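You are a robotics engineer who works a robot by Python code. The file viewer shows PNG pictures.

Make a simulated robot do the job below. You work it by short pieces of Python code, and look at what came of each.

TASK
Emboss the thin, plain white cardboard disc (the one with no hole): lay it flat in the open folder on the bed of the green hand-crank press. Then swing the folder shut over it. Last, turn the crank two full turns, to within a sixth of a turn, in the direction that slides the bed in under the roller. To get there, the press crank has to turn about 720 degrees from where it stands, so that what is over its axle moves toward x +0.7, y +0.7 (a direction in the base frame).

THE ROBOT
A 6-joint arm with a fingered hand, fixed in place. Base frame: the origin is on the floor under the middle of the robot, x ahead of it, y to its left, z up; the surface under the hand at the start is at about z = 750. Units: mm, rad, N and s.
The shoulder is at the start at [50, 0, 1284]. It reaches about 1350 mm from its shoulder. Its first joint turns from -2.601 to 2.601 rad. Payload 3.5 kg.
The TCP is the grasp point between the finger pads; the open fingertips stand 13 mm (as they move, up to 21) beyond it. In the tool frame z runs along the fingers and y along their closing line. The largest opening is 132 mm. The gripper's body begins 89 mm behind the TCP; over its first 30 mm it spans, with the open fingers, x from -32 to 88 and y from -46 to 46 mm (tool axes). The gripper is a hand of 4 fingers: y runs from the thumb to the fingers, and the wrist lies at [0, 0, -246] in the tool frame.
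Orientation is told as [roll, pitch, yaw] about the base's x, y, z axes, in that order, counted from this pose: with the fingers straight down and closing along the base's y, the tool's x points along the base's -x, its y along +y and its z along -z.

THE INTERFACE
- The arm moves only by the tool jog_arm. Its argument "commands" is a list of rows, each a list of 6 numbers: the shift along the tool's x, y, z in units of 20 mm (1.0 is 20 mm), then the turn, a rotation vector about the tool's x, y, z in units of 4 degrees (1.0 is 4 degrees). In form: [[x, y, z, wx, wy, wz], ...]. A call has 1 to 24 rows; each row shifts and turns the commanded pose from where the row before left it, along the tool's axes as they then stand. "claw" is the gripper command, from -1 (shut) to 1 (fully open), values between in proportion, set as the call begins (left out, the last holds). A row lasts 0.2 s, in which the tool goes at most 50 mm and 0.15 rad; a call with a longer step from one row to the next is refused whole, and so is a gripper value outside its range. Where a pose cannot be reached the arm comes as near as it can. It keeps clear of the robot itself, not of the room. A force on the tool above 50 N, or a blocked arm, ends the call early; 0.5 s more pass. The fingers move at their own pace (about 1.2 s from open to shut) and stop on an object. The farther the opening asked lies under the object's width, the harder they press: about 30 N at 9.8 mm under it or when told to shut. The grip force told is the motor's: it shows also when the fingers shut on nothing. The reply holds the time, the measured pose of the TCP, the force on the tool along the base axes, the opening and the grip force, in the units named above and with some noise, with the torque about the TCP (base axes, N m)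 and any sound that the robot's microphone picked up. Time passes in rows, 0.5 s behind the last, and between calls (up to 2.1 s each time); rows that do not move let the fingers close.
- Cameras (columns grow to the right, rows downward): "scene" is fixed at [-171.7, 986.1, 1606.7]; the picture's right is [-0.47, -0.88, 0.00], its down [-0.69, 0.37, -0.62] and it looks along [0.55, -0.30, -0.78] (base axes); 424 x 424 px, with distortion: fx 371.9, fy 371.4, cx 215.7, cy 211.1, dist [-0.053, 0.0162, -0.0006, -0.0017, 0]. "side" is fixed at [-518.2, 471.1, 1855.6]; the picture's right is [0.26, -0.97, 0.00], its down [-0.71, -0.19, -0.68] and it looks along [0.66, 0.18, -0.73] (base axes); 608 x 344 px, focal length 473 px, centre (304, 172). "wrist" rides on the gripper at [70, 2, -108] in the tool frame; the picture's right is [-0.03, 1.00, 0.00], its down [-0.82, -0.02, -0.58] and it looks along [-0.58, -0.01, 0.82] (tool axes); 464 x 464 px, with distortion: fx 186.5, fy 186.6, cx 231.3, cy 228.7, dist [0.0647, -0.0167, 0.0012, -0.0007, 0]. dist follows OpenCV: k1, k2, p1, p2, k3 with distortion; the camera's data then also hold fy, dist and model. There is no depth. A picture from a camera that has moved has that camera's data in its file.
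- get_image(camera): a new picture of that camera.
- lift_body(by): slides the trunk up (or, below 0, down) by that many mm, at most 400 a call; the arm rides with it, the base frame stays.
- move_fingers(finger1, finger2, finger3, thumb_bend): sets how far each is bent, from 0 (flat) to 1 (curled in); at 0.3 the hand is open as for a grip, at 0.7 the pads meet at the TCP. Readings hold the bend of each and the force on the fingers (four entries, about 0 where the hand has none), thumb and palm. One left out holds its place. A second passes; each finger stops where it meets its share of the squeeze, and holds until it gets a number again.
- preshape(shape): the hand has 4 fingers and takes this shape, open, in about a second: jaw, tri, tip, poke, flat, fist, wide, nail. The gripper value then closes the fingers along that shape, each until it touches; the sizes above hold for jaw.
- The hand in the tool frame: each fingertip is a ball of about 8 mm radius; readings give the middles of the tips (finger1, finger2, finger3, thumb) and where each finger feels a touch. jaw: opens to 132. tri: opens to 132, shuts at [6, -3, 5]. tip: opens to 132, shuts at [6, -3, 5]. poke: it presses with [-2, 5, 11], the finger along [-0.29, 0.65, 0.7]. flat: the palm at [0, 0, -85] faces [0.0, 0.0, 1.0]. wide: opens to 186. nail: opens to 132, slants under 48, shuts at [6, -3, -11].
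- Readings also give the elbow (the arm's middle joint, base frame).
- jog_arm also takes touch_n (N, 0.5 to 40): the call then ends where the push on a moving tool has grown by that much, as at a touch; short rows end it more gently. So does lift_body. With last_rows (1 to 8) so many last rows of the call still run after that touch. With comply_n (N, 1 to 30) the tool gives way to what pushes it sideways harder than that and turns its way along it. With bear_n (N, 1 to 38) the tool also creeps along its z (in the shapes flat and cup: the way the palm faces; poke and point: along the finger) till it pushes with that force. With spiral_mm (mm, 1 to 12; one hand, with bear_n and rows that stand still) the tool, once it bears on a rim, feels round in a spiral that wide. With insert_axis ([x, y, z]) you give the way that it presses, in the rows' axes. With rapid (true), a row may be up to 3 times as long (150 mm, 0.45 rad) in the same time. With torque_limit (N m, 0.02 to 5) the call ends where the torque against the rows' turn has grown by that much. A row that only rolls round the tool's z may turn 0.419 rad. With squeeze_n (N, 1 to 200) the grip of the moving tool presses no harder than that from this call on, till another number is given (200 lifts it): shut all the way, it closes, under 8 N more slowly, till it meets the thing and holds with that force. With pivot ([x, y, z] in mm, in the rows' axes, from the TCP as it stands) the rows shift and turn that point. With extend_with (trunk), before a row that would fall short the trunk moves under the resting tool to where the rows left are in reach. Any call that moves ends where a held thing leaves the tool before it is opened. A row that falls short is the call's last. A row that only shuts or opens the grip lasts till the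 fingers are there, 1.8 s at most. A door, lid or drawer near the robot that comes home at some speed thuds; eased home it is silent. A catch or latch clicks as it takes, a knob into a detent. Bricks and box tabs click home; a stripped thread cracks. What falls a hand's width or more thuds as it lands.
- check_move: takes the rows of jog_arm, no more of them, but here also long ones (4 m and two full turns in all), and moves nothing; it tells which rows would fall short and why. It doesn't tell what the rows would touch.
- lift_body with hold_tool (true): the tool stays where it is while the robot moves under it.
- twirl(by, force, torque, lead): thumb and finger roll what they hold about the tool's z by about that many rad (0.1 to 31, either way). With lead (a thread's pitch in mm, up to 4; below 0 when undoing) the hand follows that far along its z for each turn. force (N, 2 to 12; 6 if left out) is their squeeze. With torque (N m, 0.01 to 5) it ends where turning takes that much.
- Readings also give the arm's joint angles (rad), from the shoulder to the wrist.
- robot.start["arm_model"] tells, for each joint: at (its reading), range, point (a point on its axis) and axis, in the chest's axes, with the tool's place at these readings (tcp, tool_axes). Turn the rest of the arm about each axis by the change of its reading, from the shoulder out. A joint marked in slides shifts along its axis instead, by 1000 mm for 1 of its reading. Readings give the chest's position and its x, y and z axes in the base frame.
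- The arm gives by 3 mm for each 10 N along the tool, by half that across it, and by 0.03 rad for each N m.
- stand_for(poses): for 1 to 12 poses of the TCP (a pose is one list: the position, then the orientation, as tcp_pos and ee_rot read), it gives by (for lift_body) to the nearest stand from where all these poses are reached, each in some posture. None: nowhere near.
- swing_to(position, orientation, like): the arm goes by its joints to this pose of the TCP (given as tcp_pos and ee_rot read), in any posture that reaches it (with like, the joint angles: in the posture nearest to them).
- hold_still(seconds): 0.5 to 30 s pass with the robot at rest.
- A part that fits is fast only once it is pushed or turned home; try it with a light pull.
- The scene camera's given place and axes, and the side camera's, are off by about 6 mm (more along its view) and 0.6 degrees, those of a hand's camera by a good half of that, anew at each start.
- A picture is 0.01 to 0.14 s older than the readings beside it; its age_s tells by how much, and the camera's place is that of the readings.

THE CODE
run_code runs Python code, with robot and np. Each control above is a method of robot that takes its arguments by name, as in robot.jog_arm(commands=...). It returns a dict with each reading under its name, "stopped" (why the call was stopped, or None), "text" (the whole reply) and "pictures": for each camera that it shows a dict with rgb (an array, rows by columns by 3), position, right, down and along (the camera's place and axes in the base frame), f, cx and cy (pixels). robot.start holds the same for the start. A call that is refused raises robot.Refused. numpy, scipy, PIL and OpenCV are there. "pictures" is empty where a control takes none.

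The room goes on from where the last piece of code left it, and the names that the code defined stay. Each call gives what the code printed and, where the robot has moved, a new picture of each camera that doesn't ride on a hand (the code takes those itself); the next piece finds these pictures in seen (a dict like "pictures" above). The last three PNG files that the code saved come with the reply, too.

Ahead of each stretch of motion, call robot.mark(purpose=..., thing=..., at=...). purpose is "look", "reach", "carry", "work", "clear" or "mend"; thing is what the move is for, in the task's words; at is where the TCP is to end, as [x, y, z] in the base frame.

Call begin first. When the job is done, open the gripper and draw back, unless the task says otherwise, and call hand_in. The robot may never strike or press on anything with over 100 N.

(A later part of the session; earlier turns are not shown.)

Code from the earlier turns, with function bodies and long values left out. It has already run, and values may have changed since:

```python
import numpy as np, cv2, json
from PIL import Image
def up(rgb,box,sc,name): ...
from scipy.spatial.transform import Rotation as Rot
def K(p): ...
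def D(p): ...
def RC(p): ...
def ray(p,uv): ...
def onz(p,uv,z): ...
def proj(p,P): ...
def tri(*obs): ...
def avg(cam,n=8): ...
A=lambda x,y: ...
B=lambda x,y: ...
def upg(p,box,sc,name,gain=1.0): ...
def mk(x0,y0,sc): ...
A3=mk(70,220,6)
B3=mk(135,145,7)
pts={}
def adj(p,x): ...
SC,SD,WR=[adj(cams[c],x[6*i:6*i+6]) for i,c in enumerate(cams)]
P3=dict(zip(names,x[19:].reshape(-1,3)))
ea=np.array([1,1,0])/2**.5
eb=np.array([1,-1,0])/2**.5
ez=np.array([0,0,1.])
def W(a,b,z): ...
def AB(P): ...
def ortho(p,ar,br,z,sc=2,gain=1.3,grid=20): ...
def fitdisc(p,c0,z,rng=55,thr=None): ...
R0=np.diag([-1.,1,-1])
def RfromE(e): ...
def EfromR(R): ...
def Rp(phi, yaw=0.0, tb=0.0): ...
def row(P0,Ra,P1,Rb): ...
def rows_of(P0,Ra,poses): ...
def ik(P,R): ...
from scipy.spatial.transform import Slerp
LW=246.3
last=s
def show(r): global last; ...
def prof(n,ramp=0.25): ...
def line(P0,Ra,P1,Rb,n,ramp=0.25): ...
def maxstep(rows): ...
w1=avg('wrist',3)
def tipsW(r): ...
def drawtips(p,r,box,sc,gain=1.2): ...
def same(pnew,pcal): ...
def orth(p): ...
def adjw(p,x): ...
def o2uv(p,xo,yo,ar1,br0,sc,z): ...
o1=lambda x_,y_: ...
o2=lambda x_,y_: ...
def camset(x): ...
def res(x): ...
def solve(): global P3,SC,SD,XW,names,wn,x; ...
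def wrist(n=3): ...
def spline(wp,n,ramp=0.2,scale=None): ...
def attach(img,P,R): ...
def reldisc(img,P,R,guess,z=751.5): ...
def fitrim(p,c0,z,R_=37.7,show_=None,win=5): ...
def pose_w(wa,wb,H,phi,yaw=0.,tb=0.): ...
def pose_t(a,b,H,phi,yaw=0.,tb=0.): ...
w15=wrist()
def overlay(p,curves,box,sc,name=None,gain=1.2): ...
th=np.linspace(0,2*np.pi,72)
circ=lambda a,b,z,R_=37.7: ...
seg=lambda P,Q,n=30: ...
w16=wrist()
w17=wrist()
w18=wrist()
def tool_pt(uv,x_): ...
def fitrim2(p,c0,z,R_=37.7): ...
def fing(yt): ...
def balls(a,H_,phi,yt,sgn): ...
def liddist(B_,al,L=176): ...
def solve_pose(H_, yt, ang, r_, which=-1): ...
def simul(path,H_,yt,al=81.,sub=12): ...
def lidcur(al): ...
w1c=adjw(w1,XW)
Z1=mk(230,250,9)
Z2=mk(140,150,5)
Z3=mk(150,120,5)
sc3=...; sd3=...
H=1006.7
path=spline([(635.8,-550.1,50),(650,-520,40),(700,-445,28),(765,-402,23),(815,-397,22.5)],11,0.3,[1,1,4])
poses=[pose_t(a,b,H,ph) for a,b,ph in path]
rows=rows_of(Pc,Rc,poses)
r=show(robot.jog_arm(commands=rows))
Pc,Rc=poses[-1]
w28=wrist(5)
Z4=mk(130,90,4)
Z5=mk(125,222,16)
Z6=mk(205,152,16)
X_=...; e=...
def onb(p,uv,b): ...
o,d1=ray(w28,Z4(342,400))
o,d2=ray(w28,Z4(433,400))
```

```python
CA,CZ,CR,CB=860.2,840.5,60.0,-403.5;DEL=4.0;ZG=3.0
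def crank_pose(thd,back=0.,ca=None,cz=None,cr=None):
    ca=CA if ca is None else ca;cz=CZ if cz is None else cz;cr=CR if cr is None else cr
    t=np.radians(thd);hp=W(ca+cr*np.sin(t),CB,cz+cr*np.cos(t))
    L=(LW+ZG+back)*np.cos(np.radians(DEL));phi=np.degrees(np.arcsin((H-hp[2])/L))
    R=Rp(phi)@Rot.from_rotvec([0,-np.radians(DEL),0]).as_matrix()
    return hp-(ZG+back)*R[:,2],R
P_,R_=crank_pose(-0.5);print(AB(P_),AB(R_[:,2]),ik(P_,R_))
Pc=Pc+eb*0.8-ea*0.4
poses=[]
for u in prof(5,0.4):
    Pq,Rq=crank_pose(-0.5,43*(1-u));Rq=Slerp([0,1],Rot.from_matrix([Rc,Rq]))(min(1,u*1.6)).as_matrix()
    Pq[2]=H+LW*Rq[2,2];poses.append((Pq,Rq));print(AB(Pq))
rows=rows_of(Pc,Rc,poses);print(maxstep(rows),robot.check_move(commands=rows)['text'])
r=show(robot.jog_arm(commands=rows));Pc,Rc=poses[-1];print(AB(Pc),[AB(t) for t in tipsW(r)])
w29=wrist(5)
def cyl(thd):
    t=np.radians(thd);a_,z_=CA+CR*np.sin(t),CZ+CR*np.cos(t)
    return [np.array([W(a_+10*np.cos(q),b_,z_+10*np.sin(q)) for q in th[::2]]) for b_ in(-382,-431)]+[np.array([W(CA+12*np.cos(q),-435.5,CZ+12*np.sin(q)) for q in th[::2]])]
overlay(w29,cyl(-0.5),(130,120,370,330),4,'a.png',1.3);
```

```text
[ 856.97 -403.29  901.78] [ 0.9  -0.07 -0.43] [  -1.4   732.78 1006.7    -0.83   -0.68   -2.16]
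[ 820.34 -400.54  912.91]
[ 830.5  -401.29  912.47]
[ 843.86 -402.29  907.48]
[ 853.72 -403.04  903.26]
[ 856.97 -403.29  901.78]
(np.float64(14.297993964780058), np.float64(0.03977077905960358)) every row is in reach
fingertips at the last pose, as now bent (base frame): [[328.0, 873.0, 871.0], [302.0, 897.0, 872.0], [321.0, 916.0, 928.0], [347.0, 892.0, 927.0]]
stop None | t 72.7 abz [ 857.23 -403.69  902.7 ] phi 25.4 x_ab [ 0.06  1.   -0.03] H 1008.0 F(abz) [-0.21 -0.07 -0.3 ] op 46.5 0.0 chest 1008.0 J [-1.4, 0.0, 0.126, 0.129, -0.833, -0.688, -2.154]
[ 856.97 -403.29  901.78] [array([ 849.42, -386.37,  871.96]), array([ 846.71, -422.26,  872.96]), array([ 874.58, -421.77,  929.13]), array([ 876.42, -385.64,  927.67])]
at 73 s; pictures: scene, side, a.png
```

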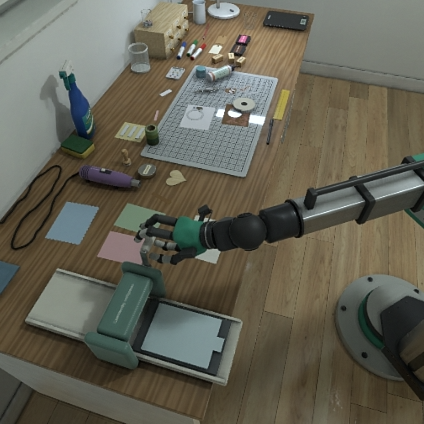

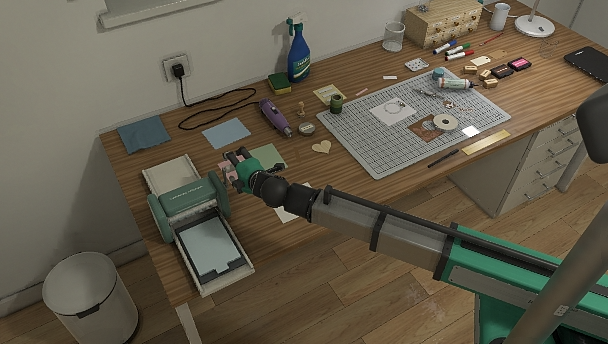

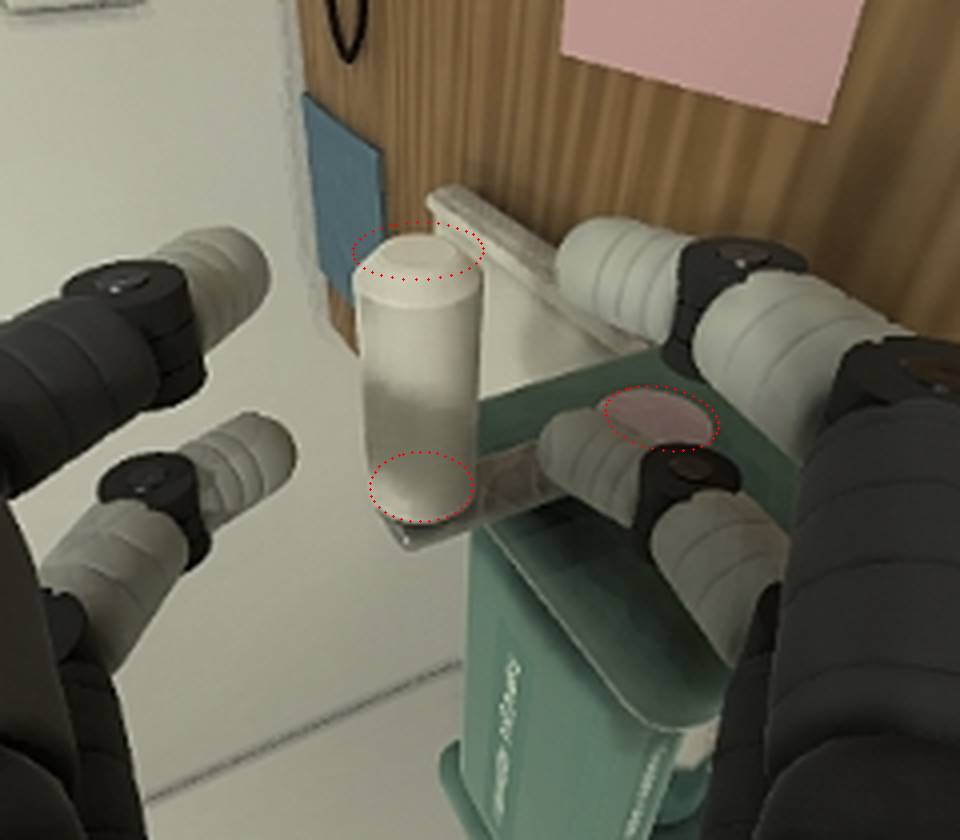

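```python
robot.mark(purpose='work',thing='press crank',at=[float(v) for v in Pc])
r=show(robot.jog_arm(commands=[[0]*6]*2,claw=-1,squeeze_n=16));print(r['finger forces'],r['fingertips'],AB(r['wrist_torque']))
w30=wrist();overlay(w30,cyl(-0.5),(130,120,370,330),4,'a.png',1.3)
assert np.linalg.norm(r['force'])<15 and 10<r['opening']<24
TH=-0.5
def turn(th1,n,ramp=0.15,**kw):
    global Pc,Rc,TH
    poses=[crank_pose(TH+(th1-TH)*u) for u in prof(n,ramp)]
    rows=rows_of(Pc,Rc,poses);print(maxstep(rows),robot.check_move(commands=rows)['text'].split('\n')[0])
    r=show(robot.jog_arm(commands=rows,**kw))
    Pc,Rc=poses[-1];TH=th1
    F=AB(r['force']);t=np.radians(th1)
    print('cmd',AB(Pc),'Ftan %.1f Frad %.1f'%(F[0]*np.cos(t)-F[2]*np.sin(t),F[0]*np.sin(t)+F[2]*np.cos(t)),'torque',AB(r['wrist_torque']),r['finger forces'],r['fingertips'])
    return r
r=turn(90,9,0.3)
w31=wrist();overlay(w31,cyl(90),(130,120,370,330),4,'b.png',1.3);
```

```text
stop None | t 74.7 abz [ 857.79 -403.69  902.3 ] phi 25.4 x_ab [ 0.06  1.   -0.03] H 1007.8 F(abz) [ 0.35  0.35 -0.2 ] op 14.5 16.3 chest 1008.0 J [-1.398, 0.0, 0.126, 0.129, -0.829, -0.686, -2.157]
[14.3, 14.6, 13.6, 0.1, 13.8, 0.0] [[18.3, 15.9, 4.6], [-18.1, 15.9, 4.9], [-18.1, -14.5, 4.5], [17.8, -14.0, 4.8]] [ 0.01 -0.03  0.08]
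(np.float64(14.920231534085582), np.float64(0.06625219184071357)) every row is in reach
stop stopped in row 5: the held thing left the tool; the commanded pose is now the measured one | t 76.1 abz [ 889.33 -402.41  892.4 ] phi 27.7 x_ab [ 0.06  1.   -0.04] H 1006.7 F(abz) [-0.   -0.57 -0.3 ] op 0.0 3.1 chest 1008.0 J [-1.37, 0.0, 0.14, 0.143, -0.745, -0.684, -2.231]
cmd [ 917.97 -403.29  842.5 ] Ftan 0.3 Frad -0.0 torque [-0.01 -0.01  0.01] [0.0, 0.0, 0.0, 0.0, 0.0, 0.0] [[18.3, 7.9, 4.8], [-18.4, 7.9, 4.6], [-18.3, -7.1, 4.7], [18.5, -6.8, 5.4]]
at 76 s; pictures: scene, side, a.png, b.png
```

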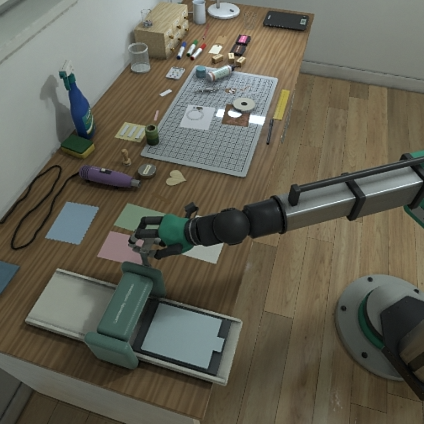

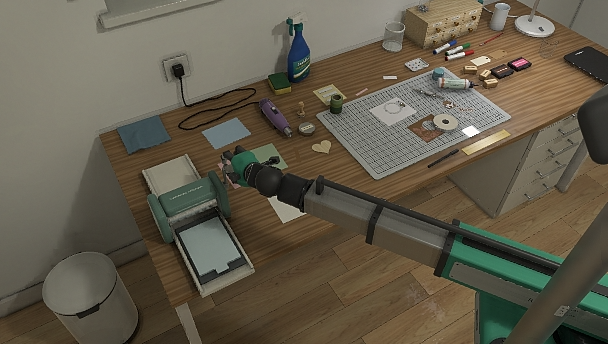

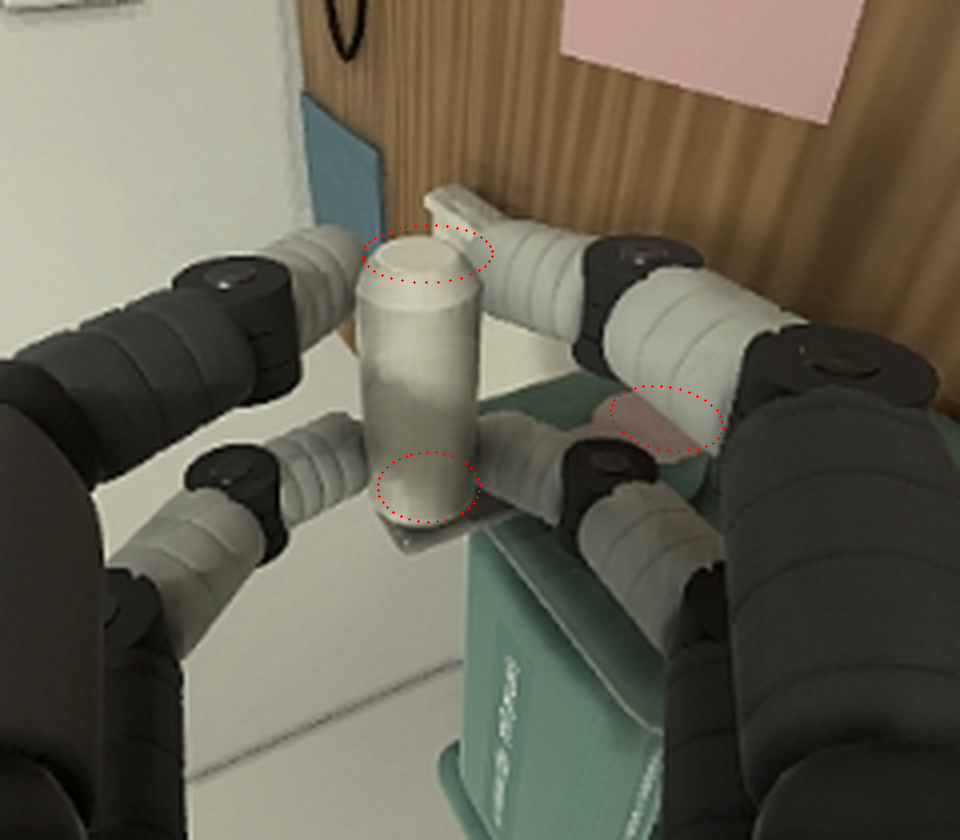

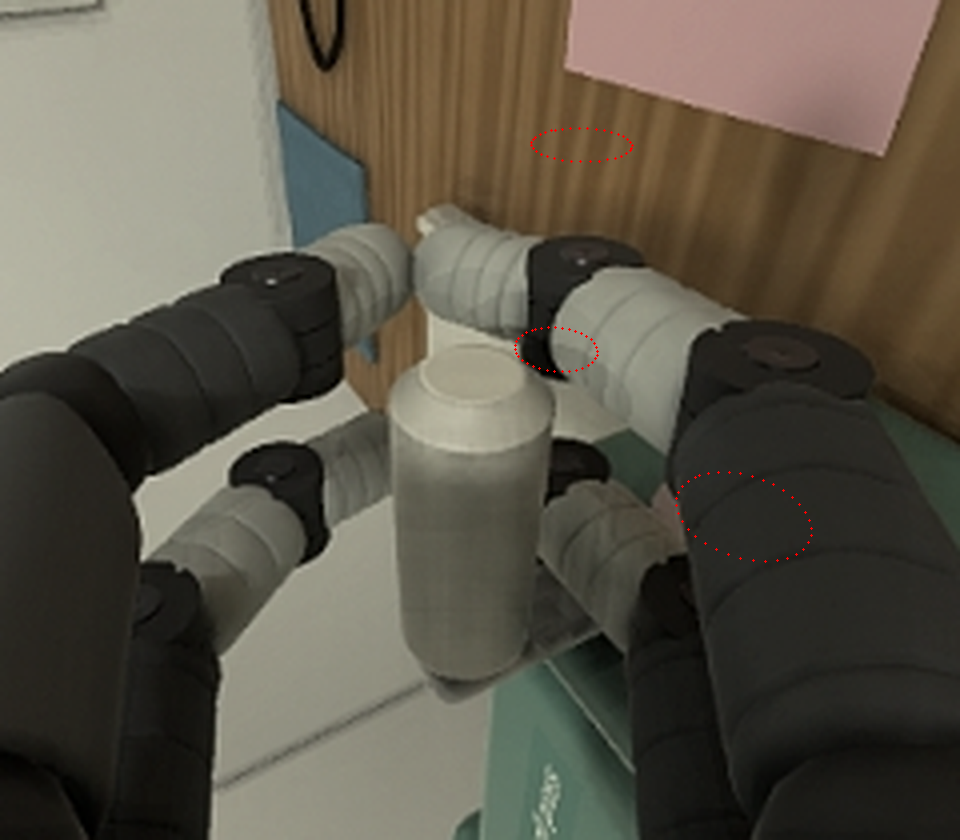

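```python
print(last['text'])
Z7=mk(130,120,4)
for nm,p,uv in [('open',w29,Z7(419,257)),('grip',w30,Z7(419,259)),('now',w31,Z7(472,374))]:
    X_=onb(p,uv,-382.2);q=AB(X_);print(nm,q,'theta',np.degrees(np.arctan2(q[0]-CA,q[2]-CZ)),'r',np.hypot(q[0]-CA,q[2]-CZ))
Pn=np.array(last['tcp_pos']);Rn=RfromE(last['ee_rot']);print('in tool',Rn.T@(X_-Pn))
sc4=same(avg('scene',8),SC);sd4=same(avg('side',8),SD)
Image.fromarray(np.hstack([overlay(sc3,[],(100,215,250,400),5,None,1.4),overlay(sc4,[],(100,215,250,400),5,None,1.4)])).save('a.png')
Image.fromarray(np.hstack([overlay(sd3,[],(140,135,280,305),5,None,1.4),overlay(sd4,[],(140,135,280,305),5,None,1.4)])).save('b.png')
```

```text
clock: 76.1
tcp_pos: [344.3, 913.4, 892.4]
ee_rot: [-1.088, -0.036, 2.418]
force: [-0.4, 0.4, -0.3]
wrist_torque: [-0.01, 0.0, 0.01]
opening: 0.0
gripper_force: 3.1
shape: jaw
bend: [0.7, 0.7, 0.7, 0.7]
finger forces: [0.0, 0.0, 0.0, 0.0, 0.0, 0.0]
fingertips: [[18.3, 7.9, 4.8], [-18.4, 7.9, 4.6], [-18.3, -7.1, 4.7], [18.5, -6.8, 5.4]]
joint angles: [-1.37, 0.0, 0.14, 0.143, -0.745, -0.684, -2.231]
elbow: [182.9, 649.3, 1006.1]
joints allow a turn about the tool's z of: [5.236, -0.698]
trunk travel left (down, up): [-673.0, 297.0]
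chest position: [0.8, 0.2, 1008.0]
chest axes: [[1.0, 0.0, -0.0003], [0.0, 1.0, -0.0005], [0.0003, 0.0005, 1.0]]
stopped in row 5: the held thing left the tool; the commanded pose is now the measured one
open [ 857.49 -382.2   901.36] theta -2.5516634969429224 r 60.92197389192479
grip [ 858.43 -382.2   902.5 ] theta -1.638316823371608 r 62.02919132392565
now [ 861.61 -382.2   902.46] theta 1.3027530518660393 r 61.974538481219305
in tool [ 18.09   3.93 -30.59]
at 76 s; pictures: a.png, b.png
```

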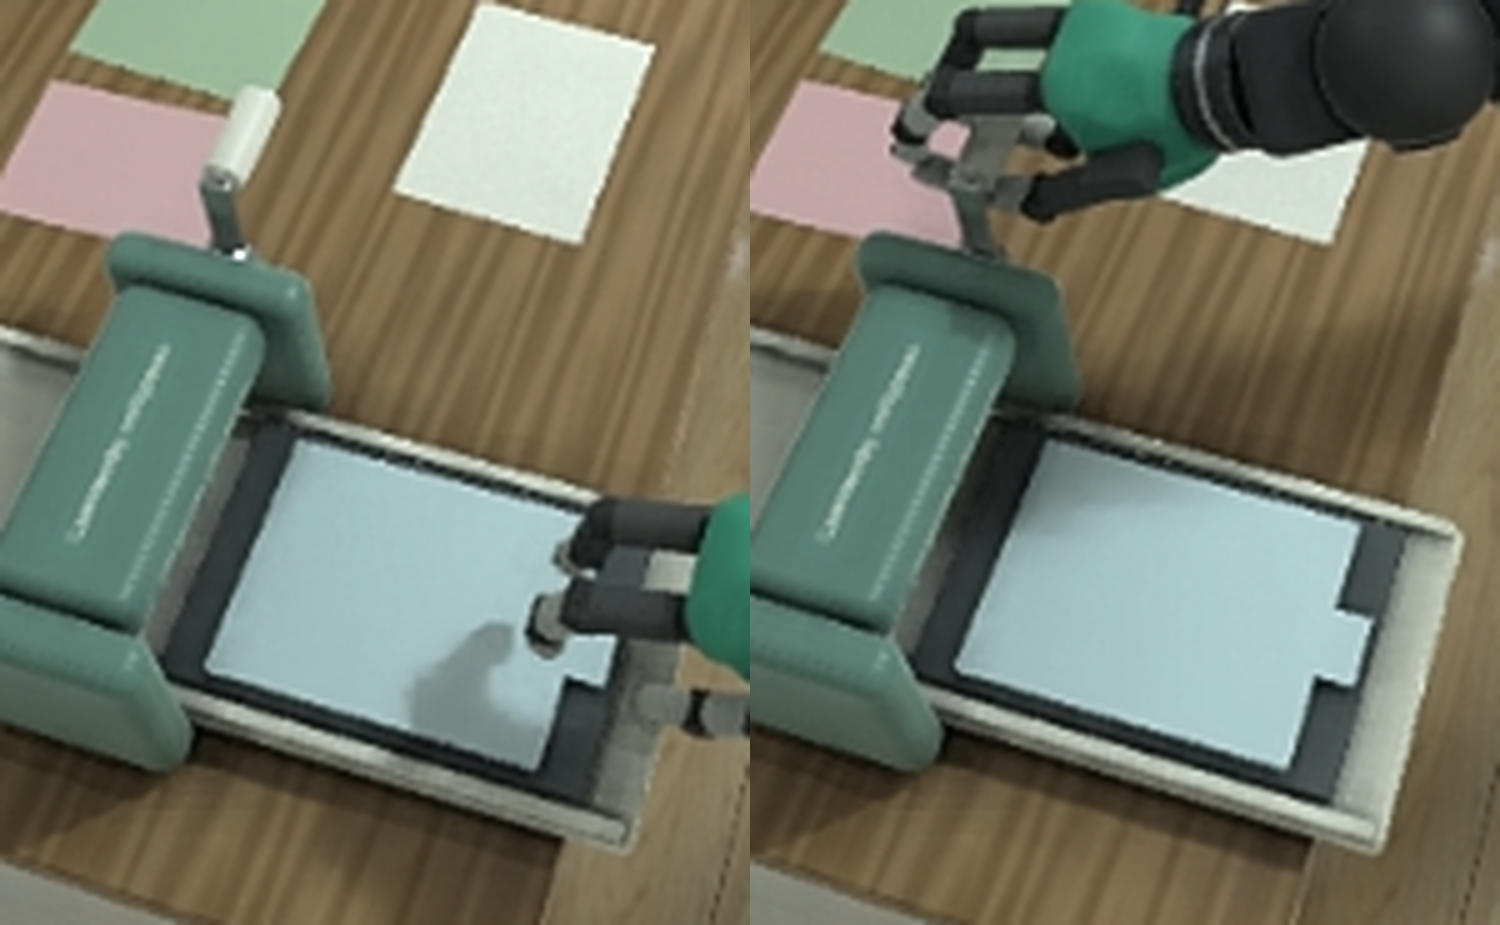

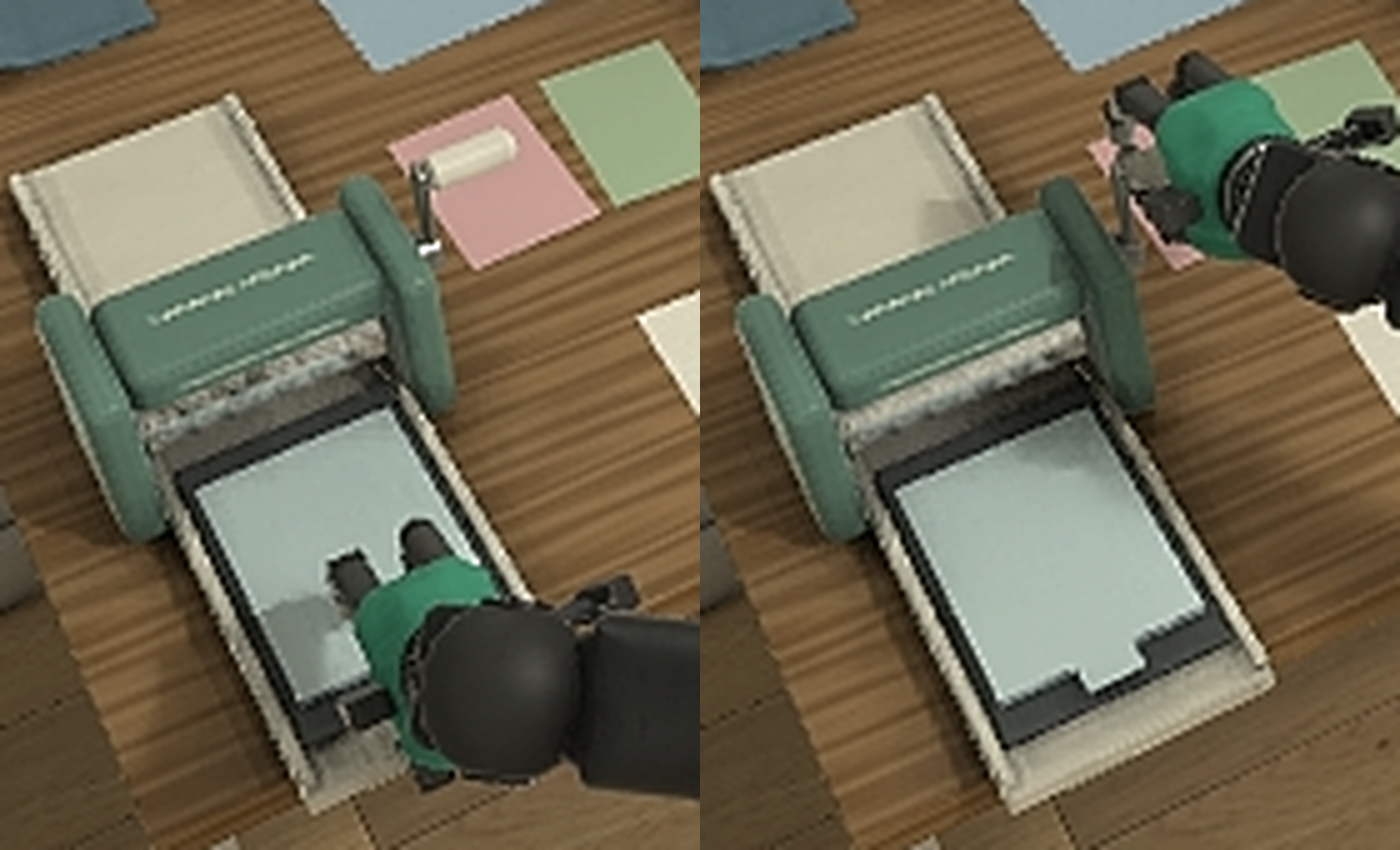

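```python
def fkR(j1,j5,j6,j7):
    return Rot.from_rotvec(-j1*ez).as_matrix()@Rot.from_rotvec([j5,0,0]).as_matrix()@Rot.from_rotvec([0,-(j6+np.pi/2),0]).as_matrix()@Rot.from_rotvec((-j7-np.pi/2)*ez).as_matrix()@R0
def flip(q):
    q=q.copy();q[3]-=np.pi;q[4]*=-1;q[5]=(q[5]+2*np.pi)%(2*np.pi)-np.pi;return q
def pose_j(a,b,H_,j5,j6,j7):
    j1=-1.3
    for i in range(30):
        R=fkR(j1,j5,j6,j7);w=W(a,b,0)-LW*R[:,2];j1=0.5*j1-0.5*np.arctan2(w[1],w[0]-50)
    return W(a,b,H_+LW*R[2,2]),R
Hold=1007.0
Pc=np.array(last['tcp_pos']);Rc=RfromE(last['ee_rot']);q0=ik(Pc,Rc);print(q0,np.abs(fkR(*q0[[0,3,4,5]])-Rc).max())
CA,CZ,CR,CB,DEL,ZG=860.0,840.7,60.3,-405.0,45.0,5.0
H=932.0
for t in range(0,360,45):
    P_,R_=crank_pose(t);lo=[]
    for sx in (-18,18):
        for sy in (-1,1):
            F=fing(12.5)
            lo+=[(P_+R_@[sx,sy*f[0],f[1]])[2]-rd for f,rd in zip(F,[8,9,11,12])]
    print(t,AB(P_),flip(ik(P_,R_)),'lowest %.1f'%min(lo),'cam',AB(P_+R_@[80,0,-108]))
Pg,Rg=crank_pose(1.0);Ppre=Pg+55*eb;q1=flip(ik(Ppre,Rg));print(q1)
A0=AB(Pc);A1=AB(Ppre)
poses=[(Pc+(eb*52-ea*4)*u,Rc) for u in (0.15,0.45,0.78,1.0)]
q0=ik(*poses[-1]);A0=AB(poses[-1][0])
for u in prof(13,0.25):
    j=q0*(1-u)+q1*u;poses.append(pose_j(A0[0]*(1-u)+A1[0]*u,A0[1]*(1-u)+A1[1]*u+6*np.sin(np.pi*u),q0[2],*j[3:]))
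for P,R in poses: print(AB(P),AB(R[:,2]),AB(R[:,0]))
rows=rows_of(Pc,Rc,poses);print(maxstep(rows),robot.check_move(commands=rows)['text'])
```

```text
[  -1.37  762.68 1006.67   -0.74   -0.68   -2.23] 1.6653345369377348e-16
0 [ 856.52 -401.46  901.62] [ -1.17 700.76 932.    -1.87   0.43  -1.17] lowest 855.0 cam [ 837.02 -268.53  905.07]
45 [ 899.24 -401.46  884.31] [ -1.15 744.27 932.    -2.     0.48  -0.99] lowest 840.3 cam [ 880.2  -268.53  889.73]
90 [ 917.27 -401.46  842.52] [ -1.13 778.17 932.    -2.24   0.63  -0.6 ] lowest 806.7 cam [ 900.28 -268.53  852.69]
135 [ 900.32 -401.46  800.73] [ -1.12 795.14 932.    -2.37   0.83  -0.28] lowest 772.3 cam [ 887.3  -268.53  815.65]
180 [ 858.16 -401.46  783.42] [ -1.13 777.65 932.    -2.41   0.94  -0.13] lowest 755.0 cam [ 847.83 -268.53  800.31]
225 [ 815.04 -401.46  800.73] [ -1.16 715.21 932.    -2.4    0.81  -0.24] lowest 772.3 cam [ 802.03 -268.53  815.65]
270 [ 796.67 -401.46  842.52] [ -1.19 665.89 932.    -2.3    0.58  -0.53] lowest 806.7 cam [ 779.68 -268.53  852.69]
315 [ 813.96 -401.46  884.31] [ -1.19 665.16 932.    -2.04   0.44  -0.94] lowest 840.3 cam [ 794.92 -268.53  889.73]
[ -1.09 683.06 932.    -1.83   0.5   -1.22]
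[ 888.73 -394.61  892.4 ] [ 0.88 -0.07 -0.46] [ 0.06  1.   -0.04]
[ 887.53 -379.01  892.4 ] [ 0.88 -0.07 -0.46] [ 0.06  1.   -0.04]
[ 886.21 -361.85  892.4 ] [ 0.88 -0.07 -0.46] [ 0.06  1.   -0.04]
[ 885.33 -350.41  892.4 ] [ 0.88 -0.07 -0.46] [ 0.06  1.   -0.04]
[ 884.89 -350.06  896.83] [ 0.89 -0.08 -0.45] [ 0.07  1.   -0.04]
[ 883.58 -348.99  910.  ] [ 0.91 -0.1  -0.39] [ 0.08  1.   -0.06]
[ 881.39 -347.27  931.29] [ 0.94 -0.13 -0.31] [ 0.12  0.99 -0.08]
[ 878.55 -345.29  956.73] [ 0.96 -0.19 -0.2 ] [ 0.17  0.98 -0.1 ]
[ 875.71 -343.73  978.36] [ 0.96 -0.26 -0.11] [ 0.24  0.96 -0.12]
[ 872.87 -342.72  995.01] [ 0.94 -0.33 -0.05] [ 0.32  0.94 -0.12]
[ 870.03 -342.31 1005.77] [ 0.92 -0.4  -0.  ] [ 0.4   0.91 -0.12]
[ 867.19 -342.52 1010.05] [ 0.88 -0.48  0.01] [ 0.48  0.87 -0.11]
[ 864.35 -343.27 1007.63] [ 0.83 -0.56  0.  ] [ 0.55  0.83 -0.11]
[ 861.51 -344.44  998.63] [ 0.78 -0.63 -0.03] [ 0.62  0.78 -0.11]
[ 859.32 -345.53  987.52] [ 0.73 -0.67 -0.08] [ 0.67  0.74 -0.11]
[ 858.01 -346.23  979.27] [ 0.71 -0.7  -0.11] [ 0.69  0.71 -0.12]
[ 857.57 -346.46  976.28] [ 0.7  -0.71 -0.12] [ 0.7   0.71 -0.12]
(np.float64(25.6702884446443), np.float64(0.11960686480231245)) every row is in reach
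fingertips at the last pose, as now bent (base frame): [[378.0, 856.0, 967.0], [342.0, 856.0, 971.0], [344.0, 858.0, 986.0], [379.0, 858.0, 981.0]]
at 76 s; pictures: scene, side
```

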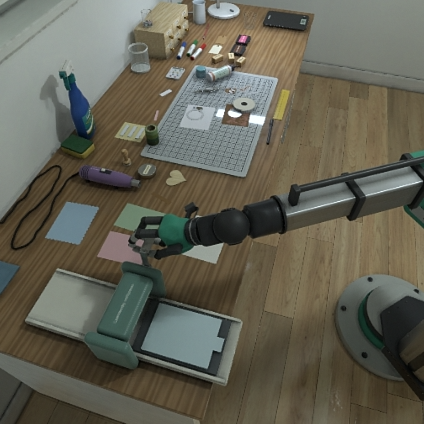

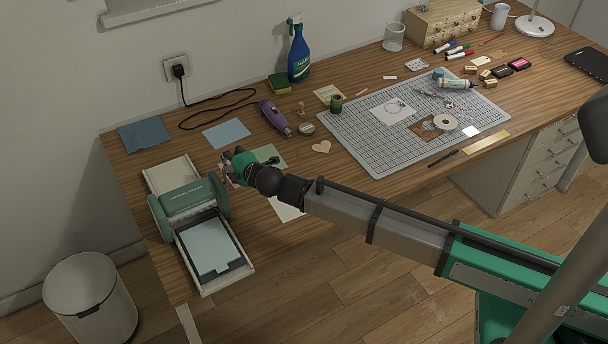

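```python
robot.mark(purpose='mend',thing='press crank',at=[float(v) for v in Pg])
r=show(robot.jog_arm(commands=rows,claw=-0.5));Pc,Rc=poses[-1]
Rn=RfromE(r['ee_rot']);print(AB(Pc),AB(Rn[:,2]),AB(Rn[:,0]),np.degrees(Rot.from_matrix(Rc.T@Rn).as_rotvec()))
w32=wrist();overlay(w32,cyl(1),(100,100,380,360),3,'a.png',1.3);
```

```text
stop None | t 80.0 abz [ 856.87 -347.05  977.2 ] phi 10.3 x_ab [ 0.69  0.71 -0.12] H 1008.6 F(abz) [ 0.35 -0.49  0.2 ] op 33.2 0.1 chest 1008.3 J [-1.098, 0.0, 0.099, 0.103, -1.845, 0.492, -1.206]
[ 857.57 -346.46  976.28] [ 0.7  -0.7  -0.13] [ 0.69  0.71 -0.12] [-0.21  0.24 -0.18]
at 80 s; pictures: scene, side, a.png
```

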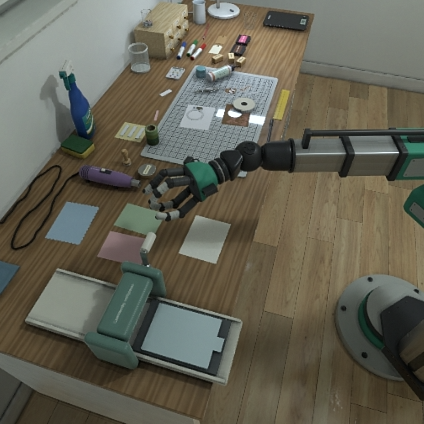

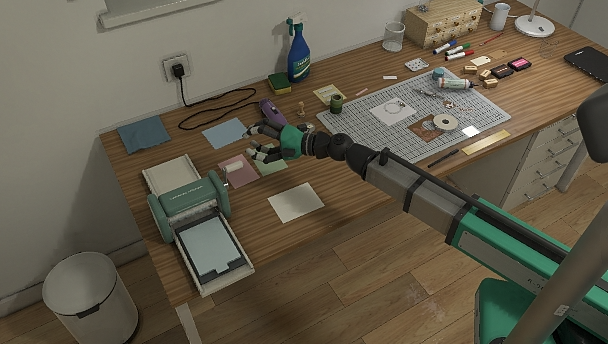

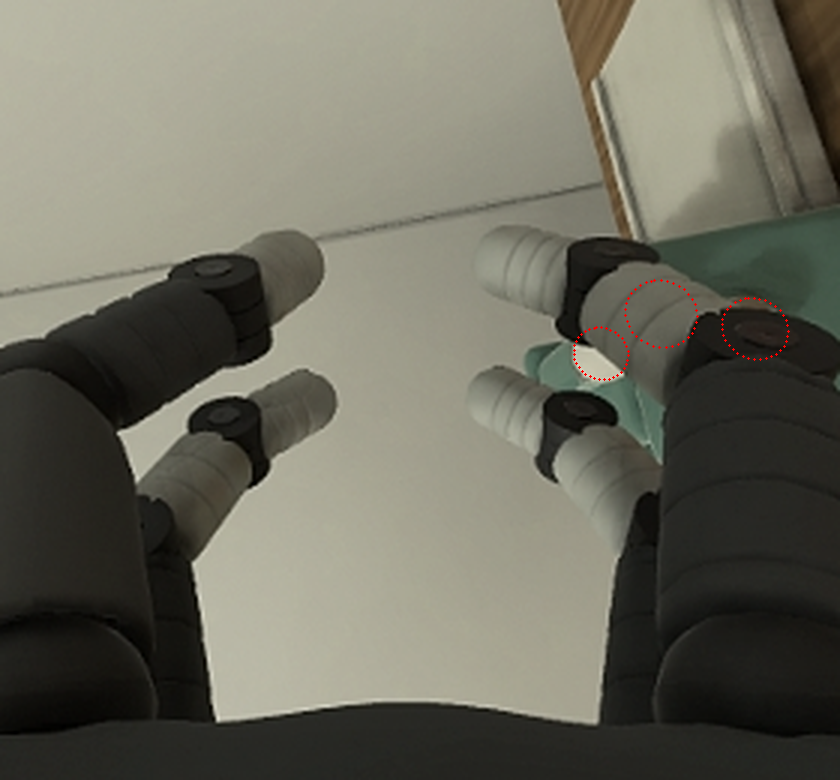

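```python
r=show(robot.lift_body(by=-75.5))
Pc=Ppre.copy();Rc=Rg.copy();print(AB(Pc))
w33=wrist(5);overlay(w33,cyl(1),(150,130,350,300),5,'a.png',1.3);
```

```text
stop None | t 81.4 abz [ 856.59 -346.34  901.  ] phi 9.9 x_ab [ 0.69  0.71 -0.12] H 931.2 F(abz) [-0.21  0.35 -0.1 ] op 33.2 0.0 chest 931.9 J [-1.096, 0.0, 0.099, 0.101, -1.836, 0.49, -1.21]
[ 857.57 -346.46  901.61]
at 81 s; pictures: scene, side, a.png
```

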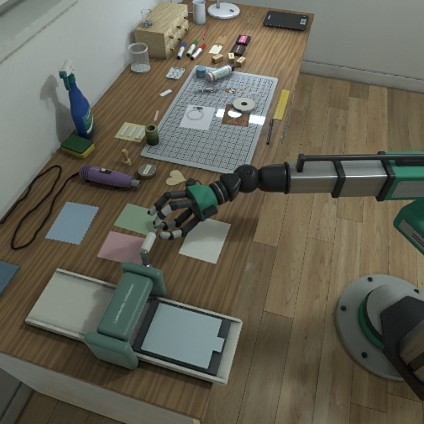

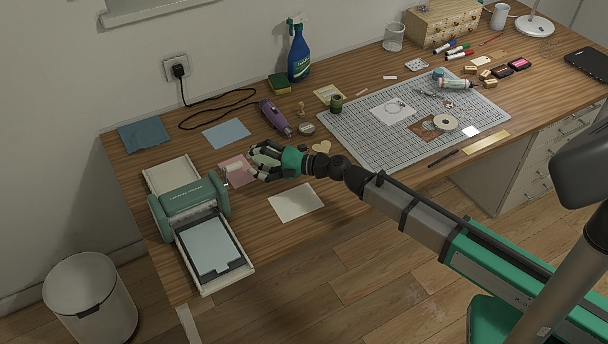

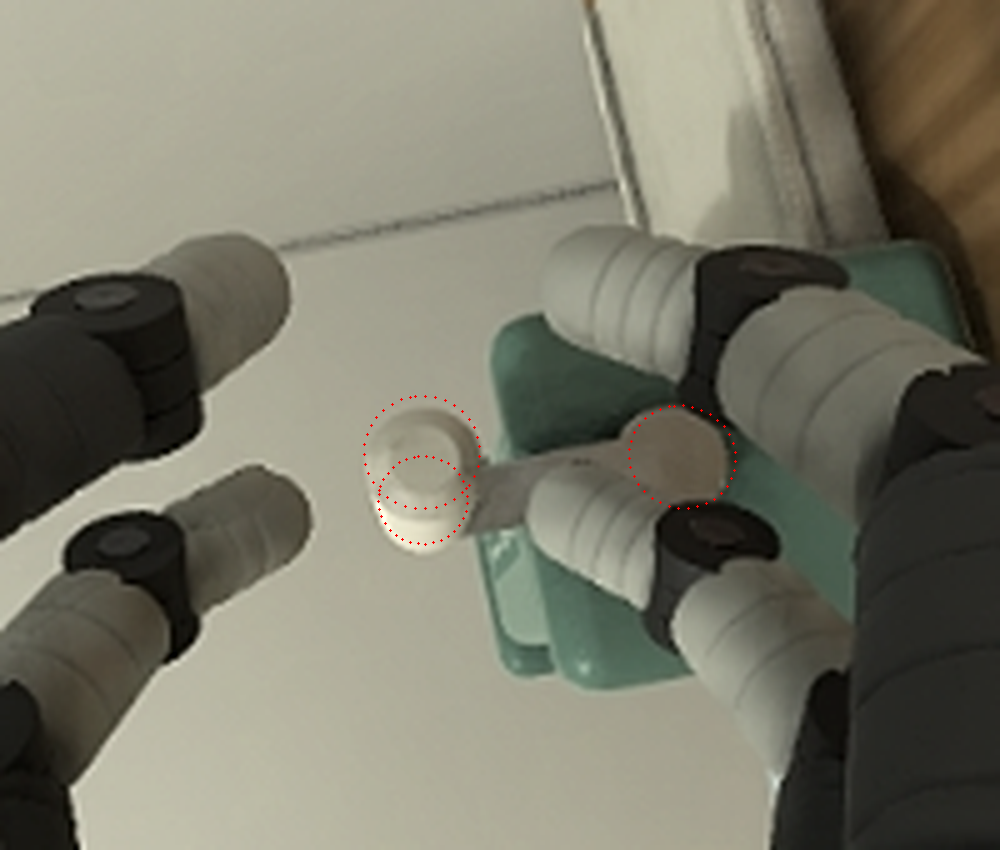

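```python
Z8=mk(150,130,5)
hq=AB(onb(w33,Z8(423,458),-382));uq=AB(onb(w33,Z8(676,457),-436));print(hq,uq,np.hypot(*(hq-uq)[[0,2]]),np.degrees(np.arctan2(hq[0]-uq[0],hq[2]-uq[2])))
CA,CZ,CR=860.0,841.2,60.0
H=931.5
Pc,Rc=Pc-0.5*ez-0.5*ea,Rc
TH=0.0
Pg,Rg=crank_pose(TH)
poses=line(Pc,Rc,Pg,Rg,5,0.4);rows=rows_of(Pc,Rc,poses);print(maxstep(rows))
r=show(robot.jog_arm(commands=rows));Pc,Rc=poses[-1];print(AB(Pc))
assert r['stopped'] is None and np.linalg.norm(r['force'])<3
robot.mark(purpose='work',thing='press crank',at=[float(v) for v in Pc])
r=show(robot.jog_arm(commands=[[0]*6]*2,claw=-0.93,squeeze_n=200));print(r['finger forces'],r['fingertips'],AB(r['wrist_torque']))
w34=wrist();overlay(w34,cyl(0),(150,130,350,300),5,'a.png',1.3);
```

```text
[ 859.87 -382.    900.97] [ 860.15 -436.    841.87] 59.10514599734648 -0.2746800615194187
(np.float64(18.335730108299423), np.float64(0.0013505820015064663))
stop None | t 82.9 abz [ 856.59 -403.33  903.8 ] phi 9.9 x_ab [ 0.69  0.71 -0.12] H 933.7 F(abz) [ 0.   -0.85 -0.4 ] op 33.2 0.1 chest 932.1 J [-1.173, 0.0, 0.11, 0.112, -1.874, 0.417, -1.166]
[ 856.52 -401.46  901.8 ]
stop None | t 84.4 abz [ 856.94 -403.83  901.5 ] phi 10.1 x_ab [ 0.7   0.7  -0.12] H 931.9 F(abz) [ 1.41 -0.14 -0.9 ] op 9.8 16.8 chest 932.1 J [-1.169, 0.0, 0.11, 0.112, -1.868, 0.435, -1.173]
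[14.2, 17.2, 15.5, 0.0, 12.7, 0.0] [[18.9, 8.6, 4.5], [-18.0, 11.6, 5.0], [-18.2, -9.7, 3.6], [18.3, -7.8, 2.6]] [ 0.01 -0.03  0.4 ]
at 84 s; pictures: scene, side, a.png
```

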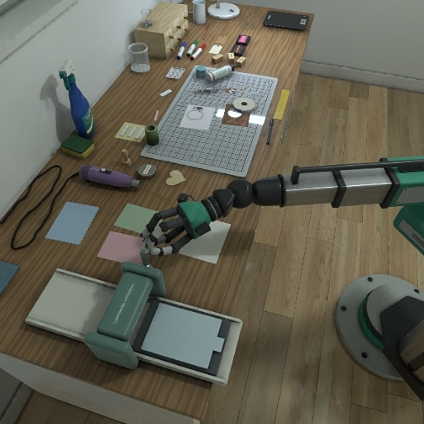

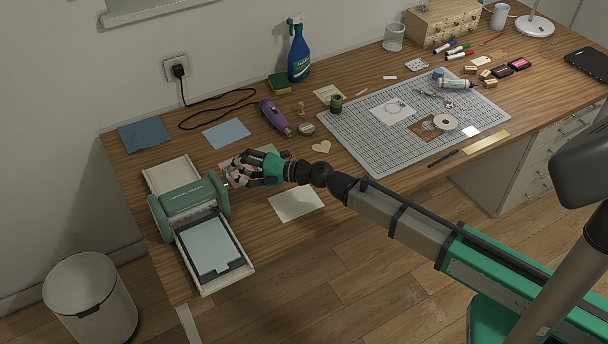

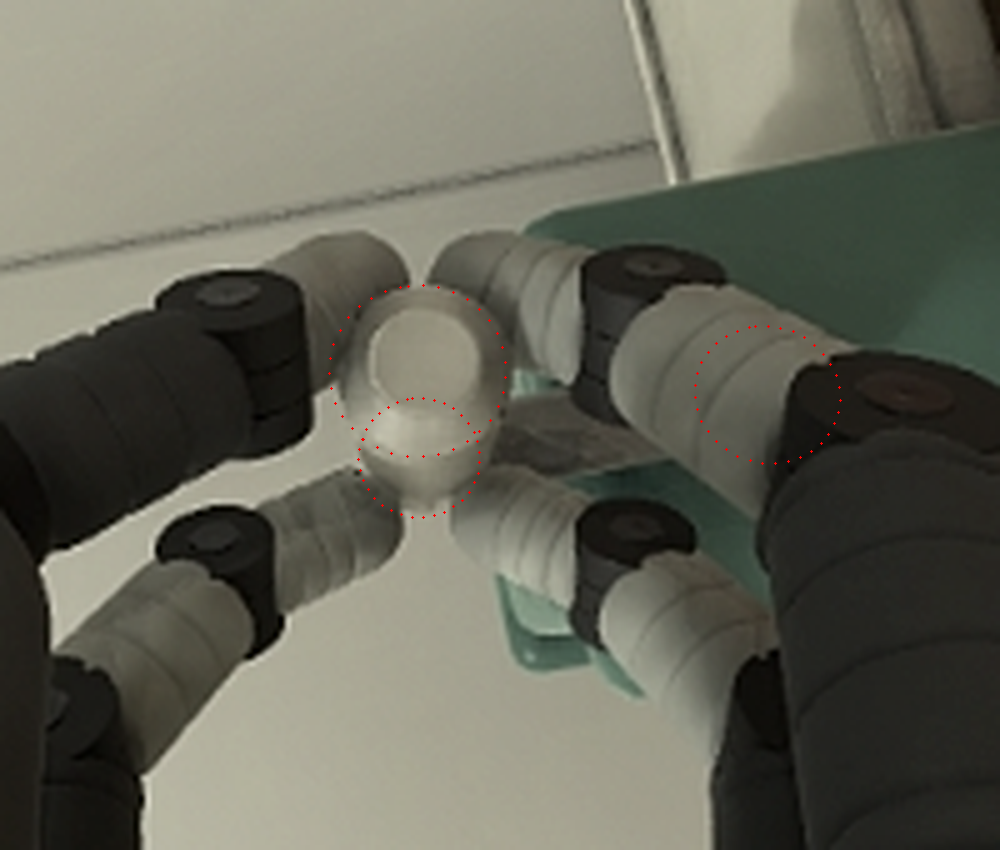

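```python
r=turn(30,5,0.3,touch_n=35)
w35=wrist();overlay(w35,cyl(30),(150,130,350,300),5,'a.png',1.3)
def crank_now(p,r,uv):
    q=AB(onb(p,uv,-382));Pn=np.array(r['tcp_pos']);Rn=RfromE(r['ee_rot'])
    return q,np.degrees(np.arctan2(q[0]-CA,q[2]-CZ))%360,np.hypot(q[0]-CA,q[2]-CZ)
sc5=same(avg('scene',6),SC)
Image.fromarray(np.hstack([overlay(sc4,[],(100,215,250,400),5,None,1.4),overlay(sc5,[],(100,215,250,400),5,None,1.4)])).save('b.png')
```

```text
(np.float64(8.561868544152844), np.float64(0.019350197822747103)) every row is in reach
stop None | t 86.1 abz [ 884.66 -402.41  894.1 ] phi 12.8 x_ab [ 0.69  0.7  -0.16] H 932.5 F(abz) [-3.25 -1.27  4.  ] op 9.9 16.2 chest 932.1 J [-1.154, 0.0, 0.124, 0.126, -1.925, 0.464, -1.089]
cmd [ 886.55 -401.46  893.92] Ftan -4.8 Frad 1.8 torque [ 0.01 -0.13  0.42] [9.6, 19.4, 16.8, 0.0, 11.1, 0.0] [[17.9, 4.8, 2.2], [-18.3, 12.1, 3.8], [-18.6, -13.5, 3.5], [17.6, -6.9, 2.9]]
at 86 s; pictures: scene, side, a.png, b.png
```

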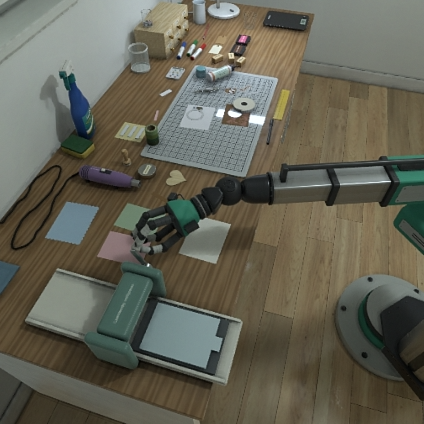

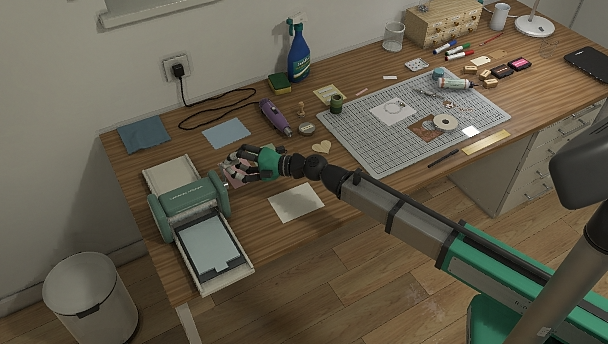

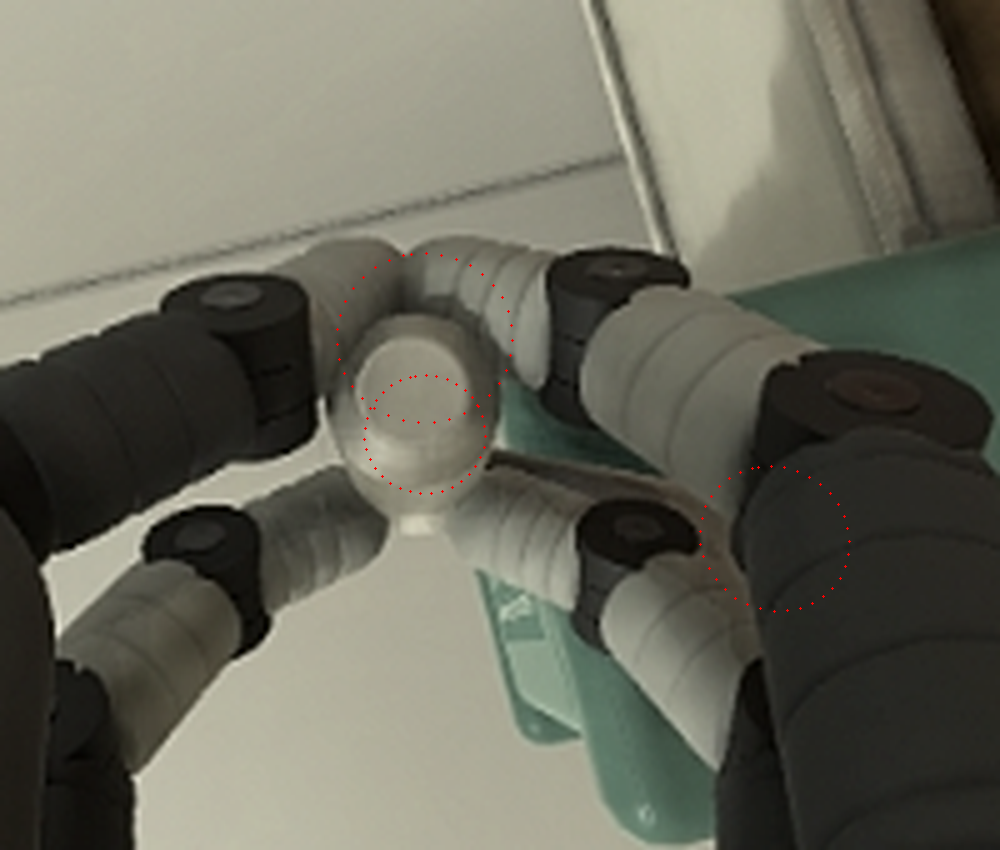

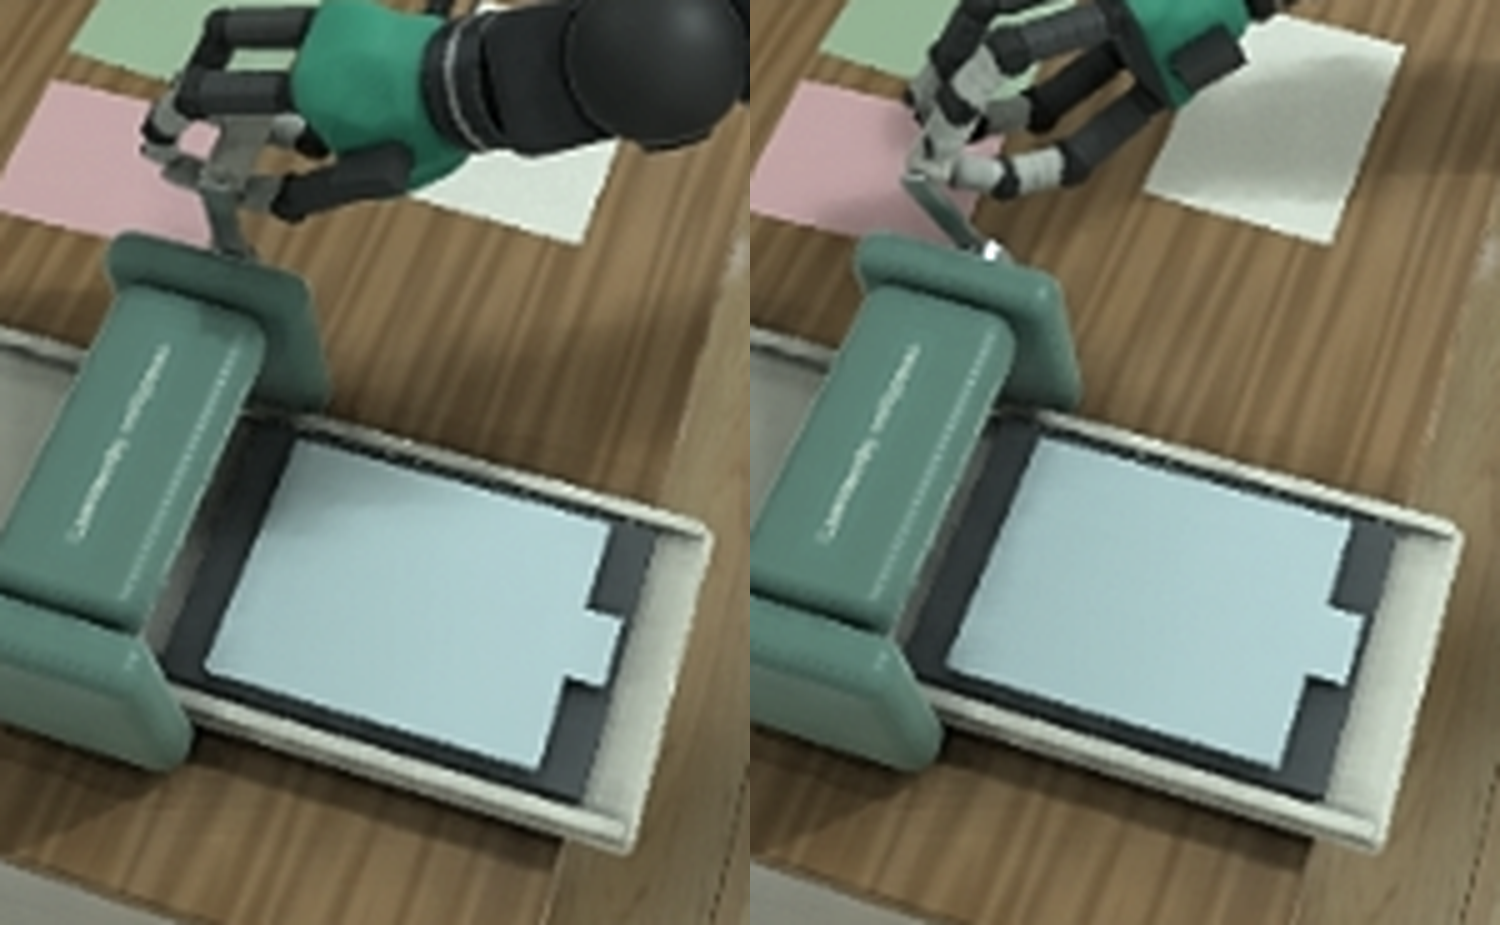

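```python
r=turn(200,14,0.2,claw=-1,squeeze_n=22)
w36=wrist();overlay(w36,cyl(TH),(150,130,350,300),5,'a.png',1.3)
sc5=same(avg('scene',6),SC);overlay(sc5,[],(20,215,250,400),5,'b.png',1.4);
```

```text
(np.float64(15.717984479360378), np.float64(0.10723030893421336)) every row is in reach
stop None | t 89.2 abz [ 840.68 -404.11  789.2 ] phi 56.0 x_ab [ 0.39  0.71 -0.59] H 933.8 F(abz) [ 4.74 -0.78 -4.8 ] op 9.3 22.0 chest 933.5 J [-1.143, 0.0, 0.136, 0.138, -2.414, 0.902, -0.152]
cmd [ 837.48 -401.46  787.74] Ftan -6.1 Frad 2.9 torque [ 0.3   0.01 -0.01] [0.0, 19.0, 19.4, 0.0, 0.0, 0.1] [[17.9, 4.8, 2.2], [-18.0, 11.4, 4.1], [-18.2, -14.2, 4.5], [19.2, -4.9, 2.3]]
at 89 s; pictures: scene, side, a.png, b.png
```

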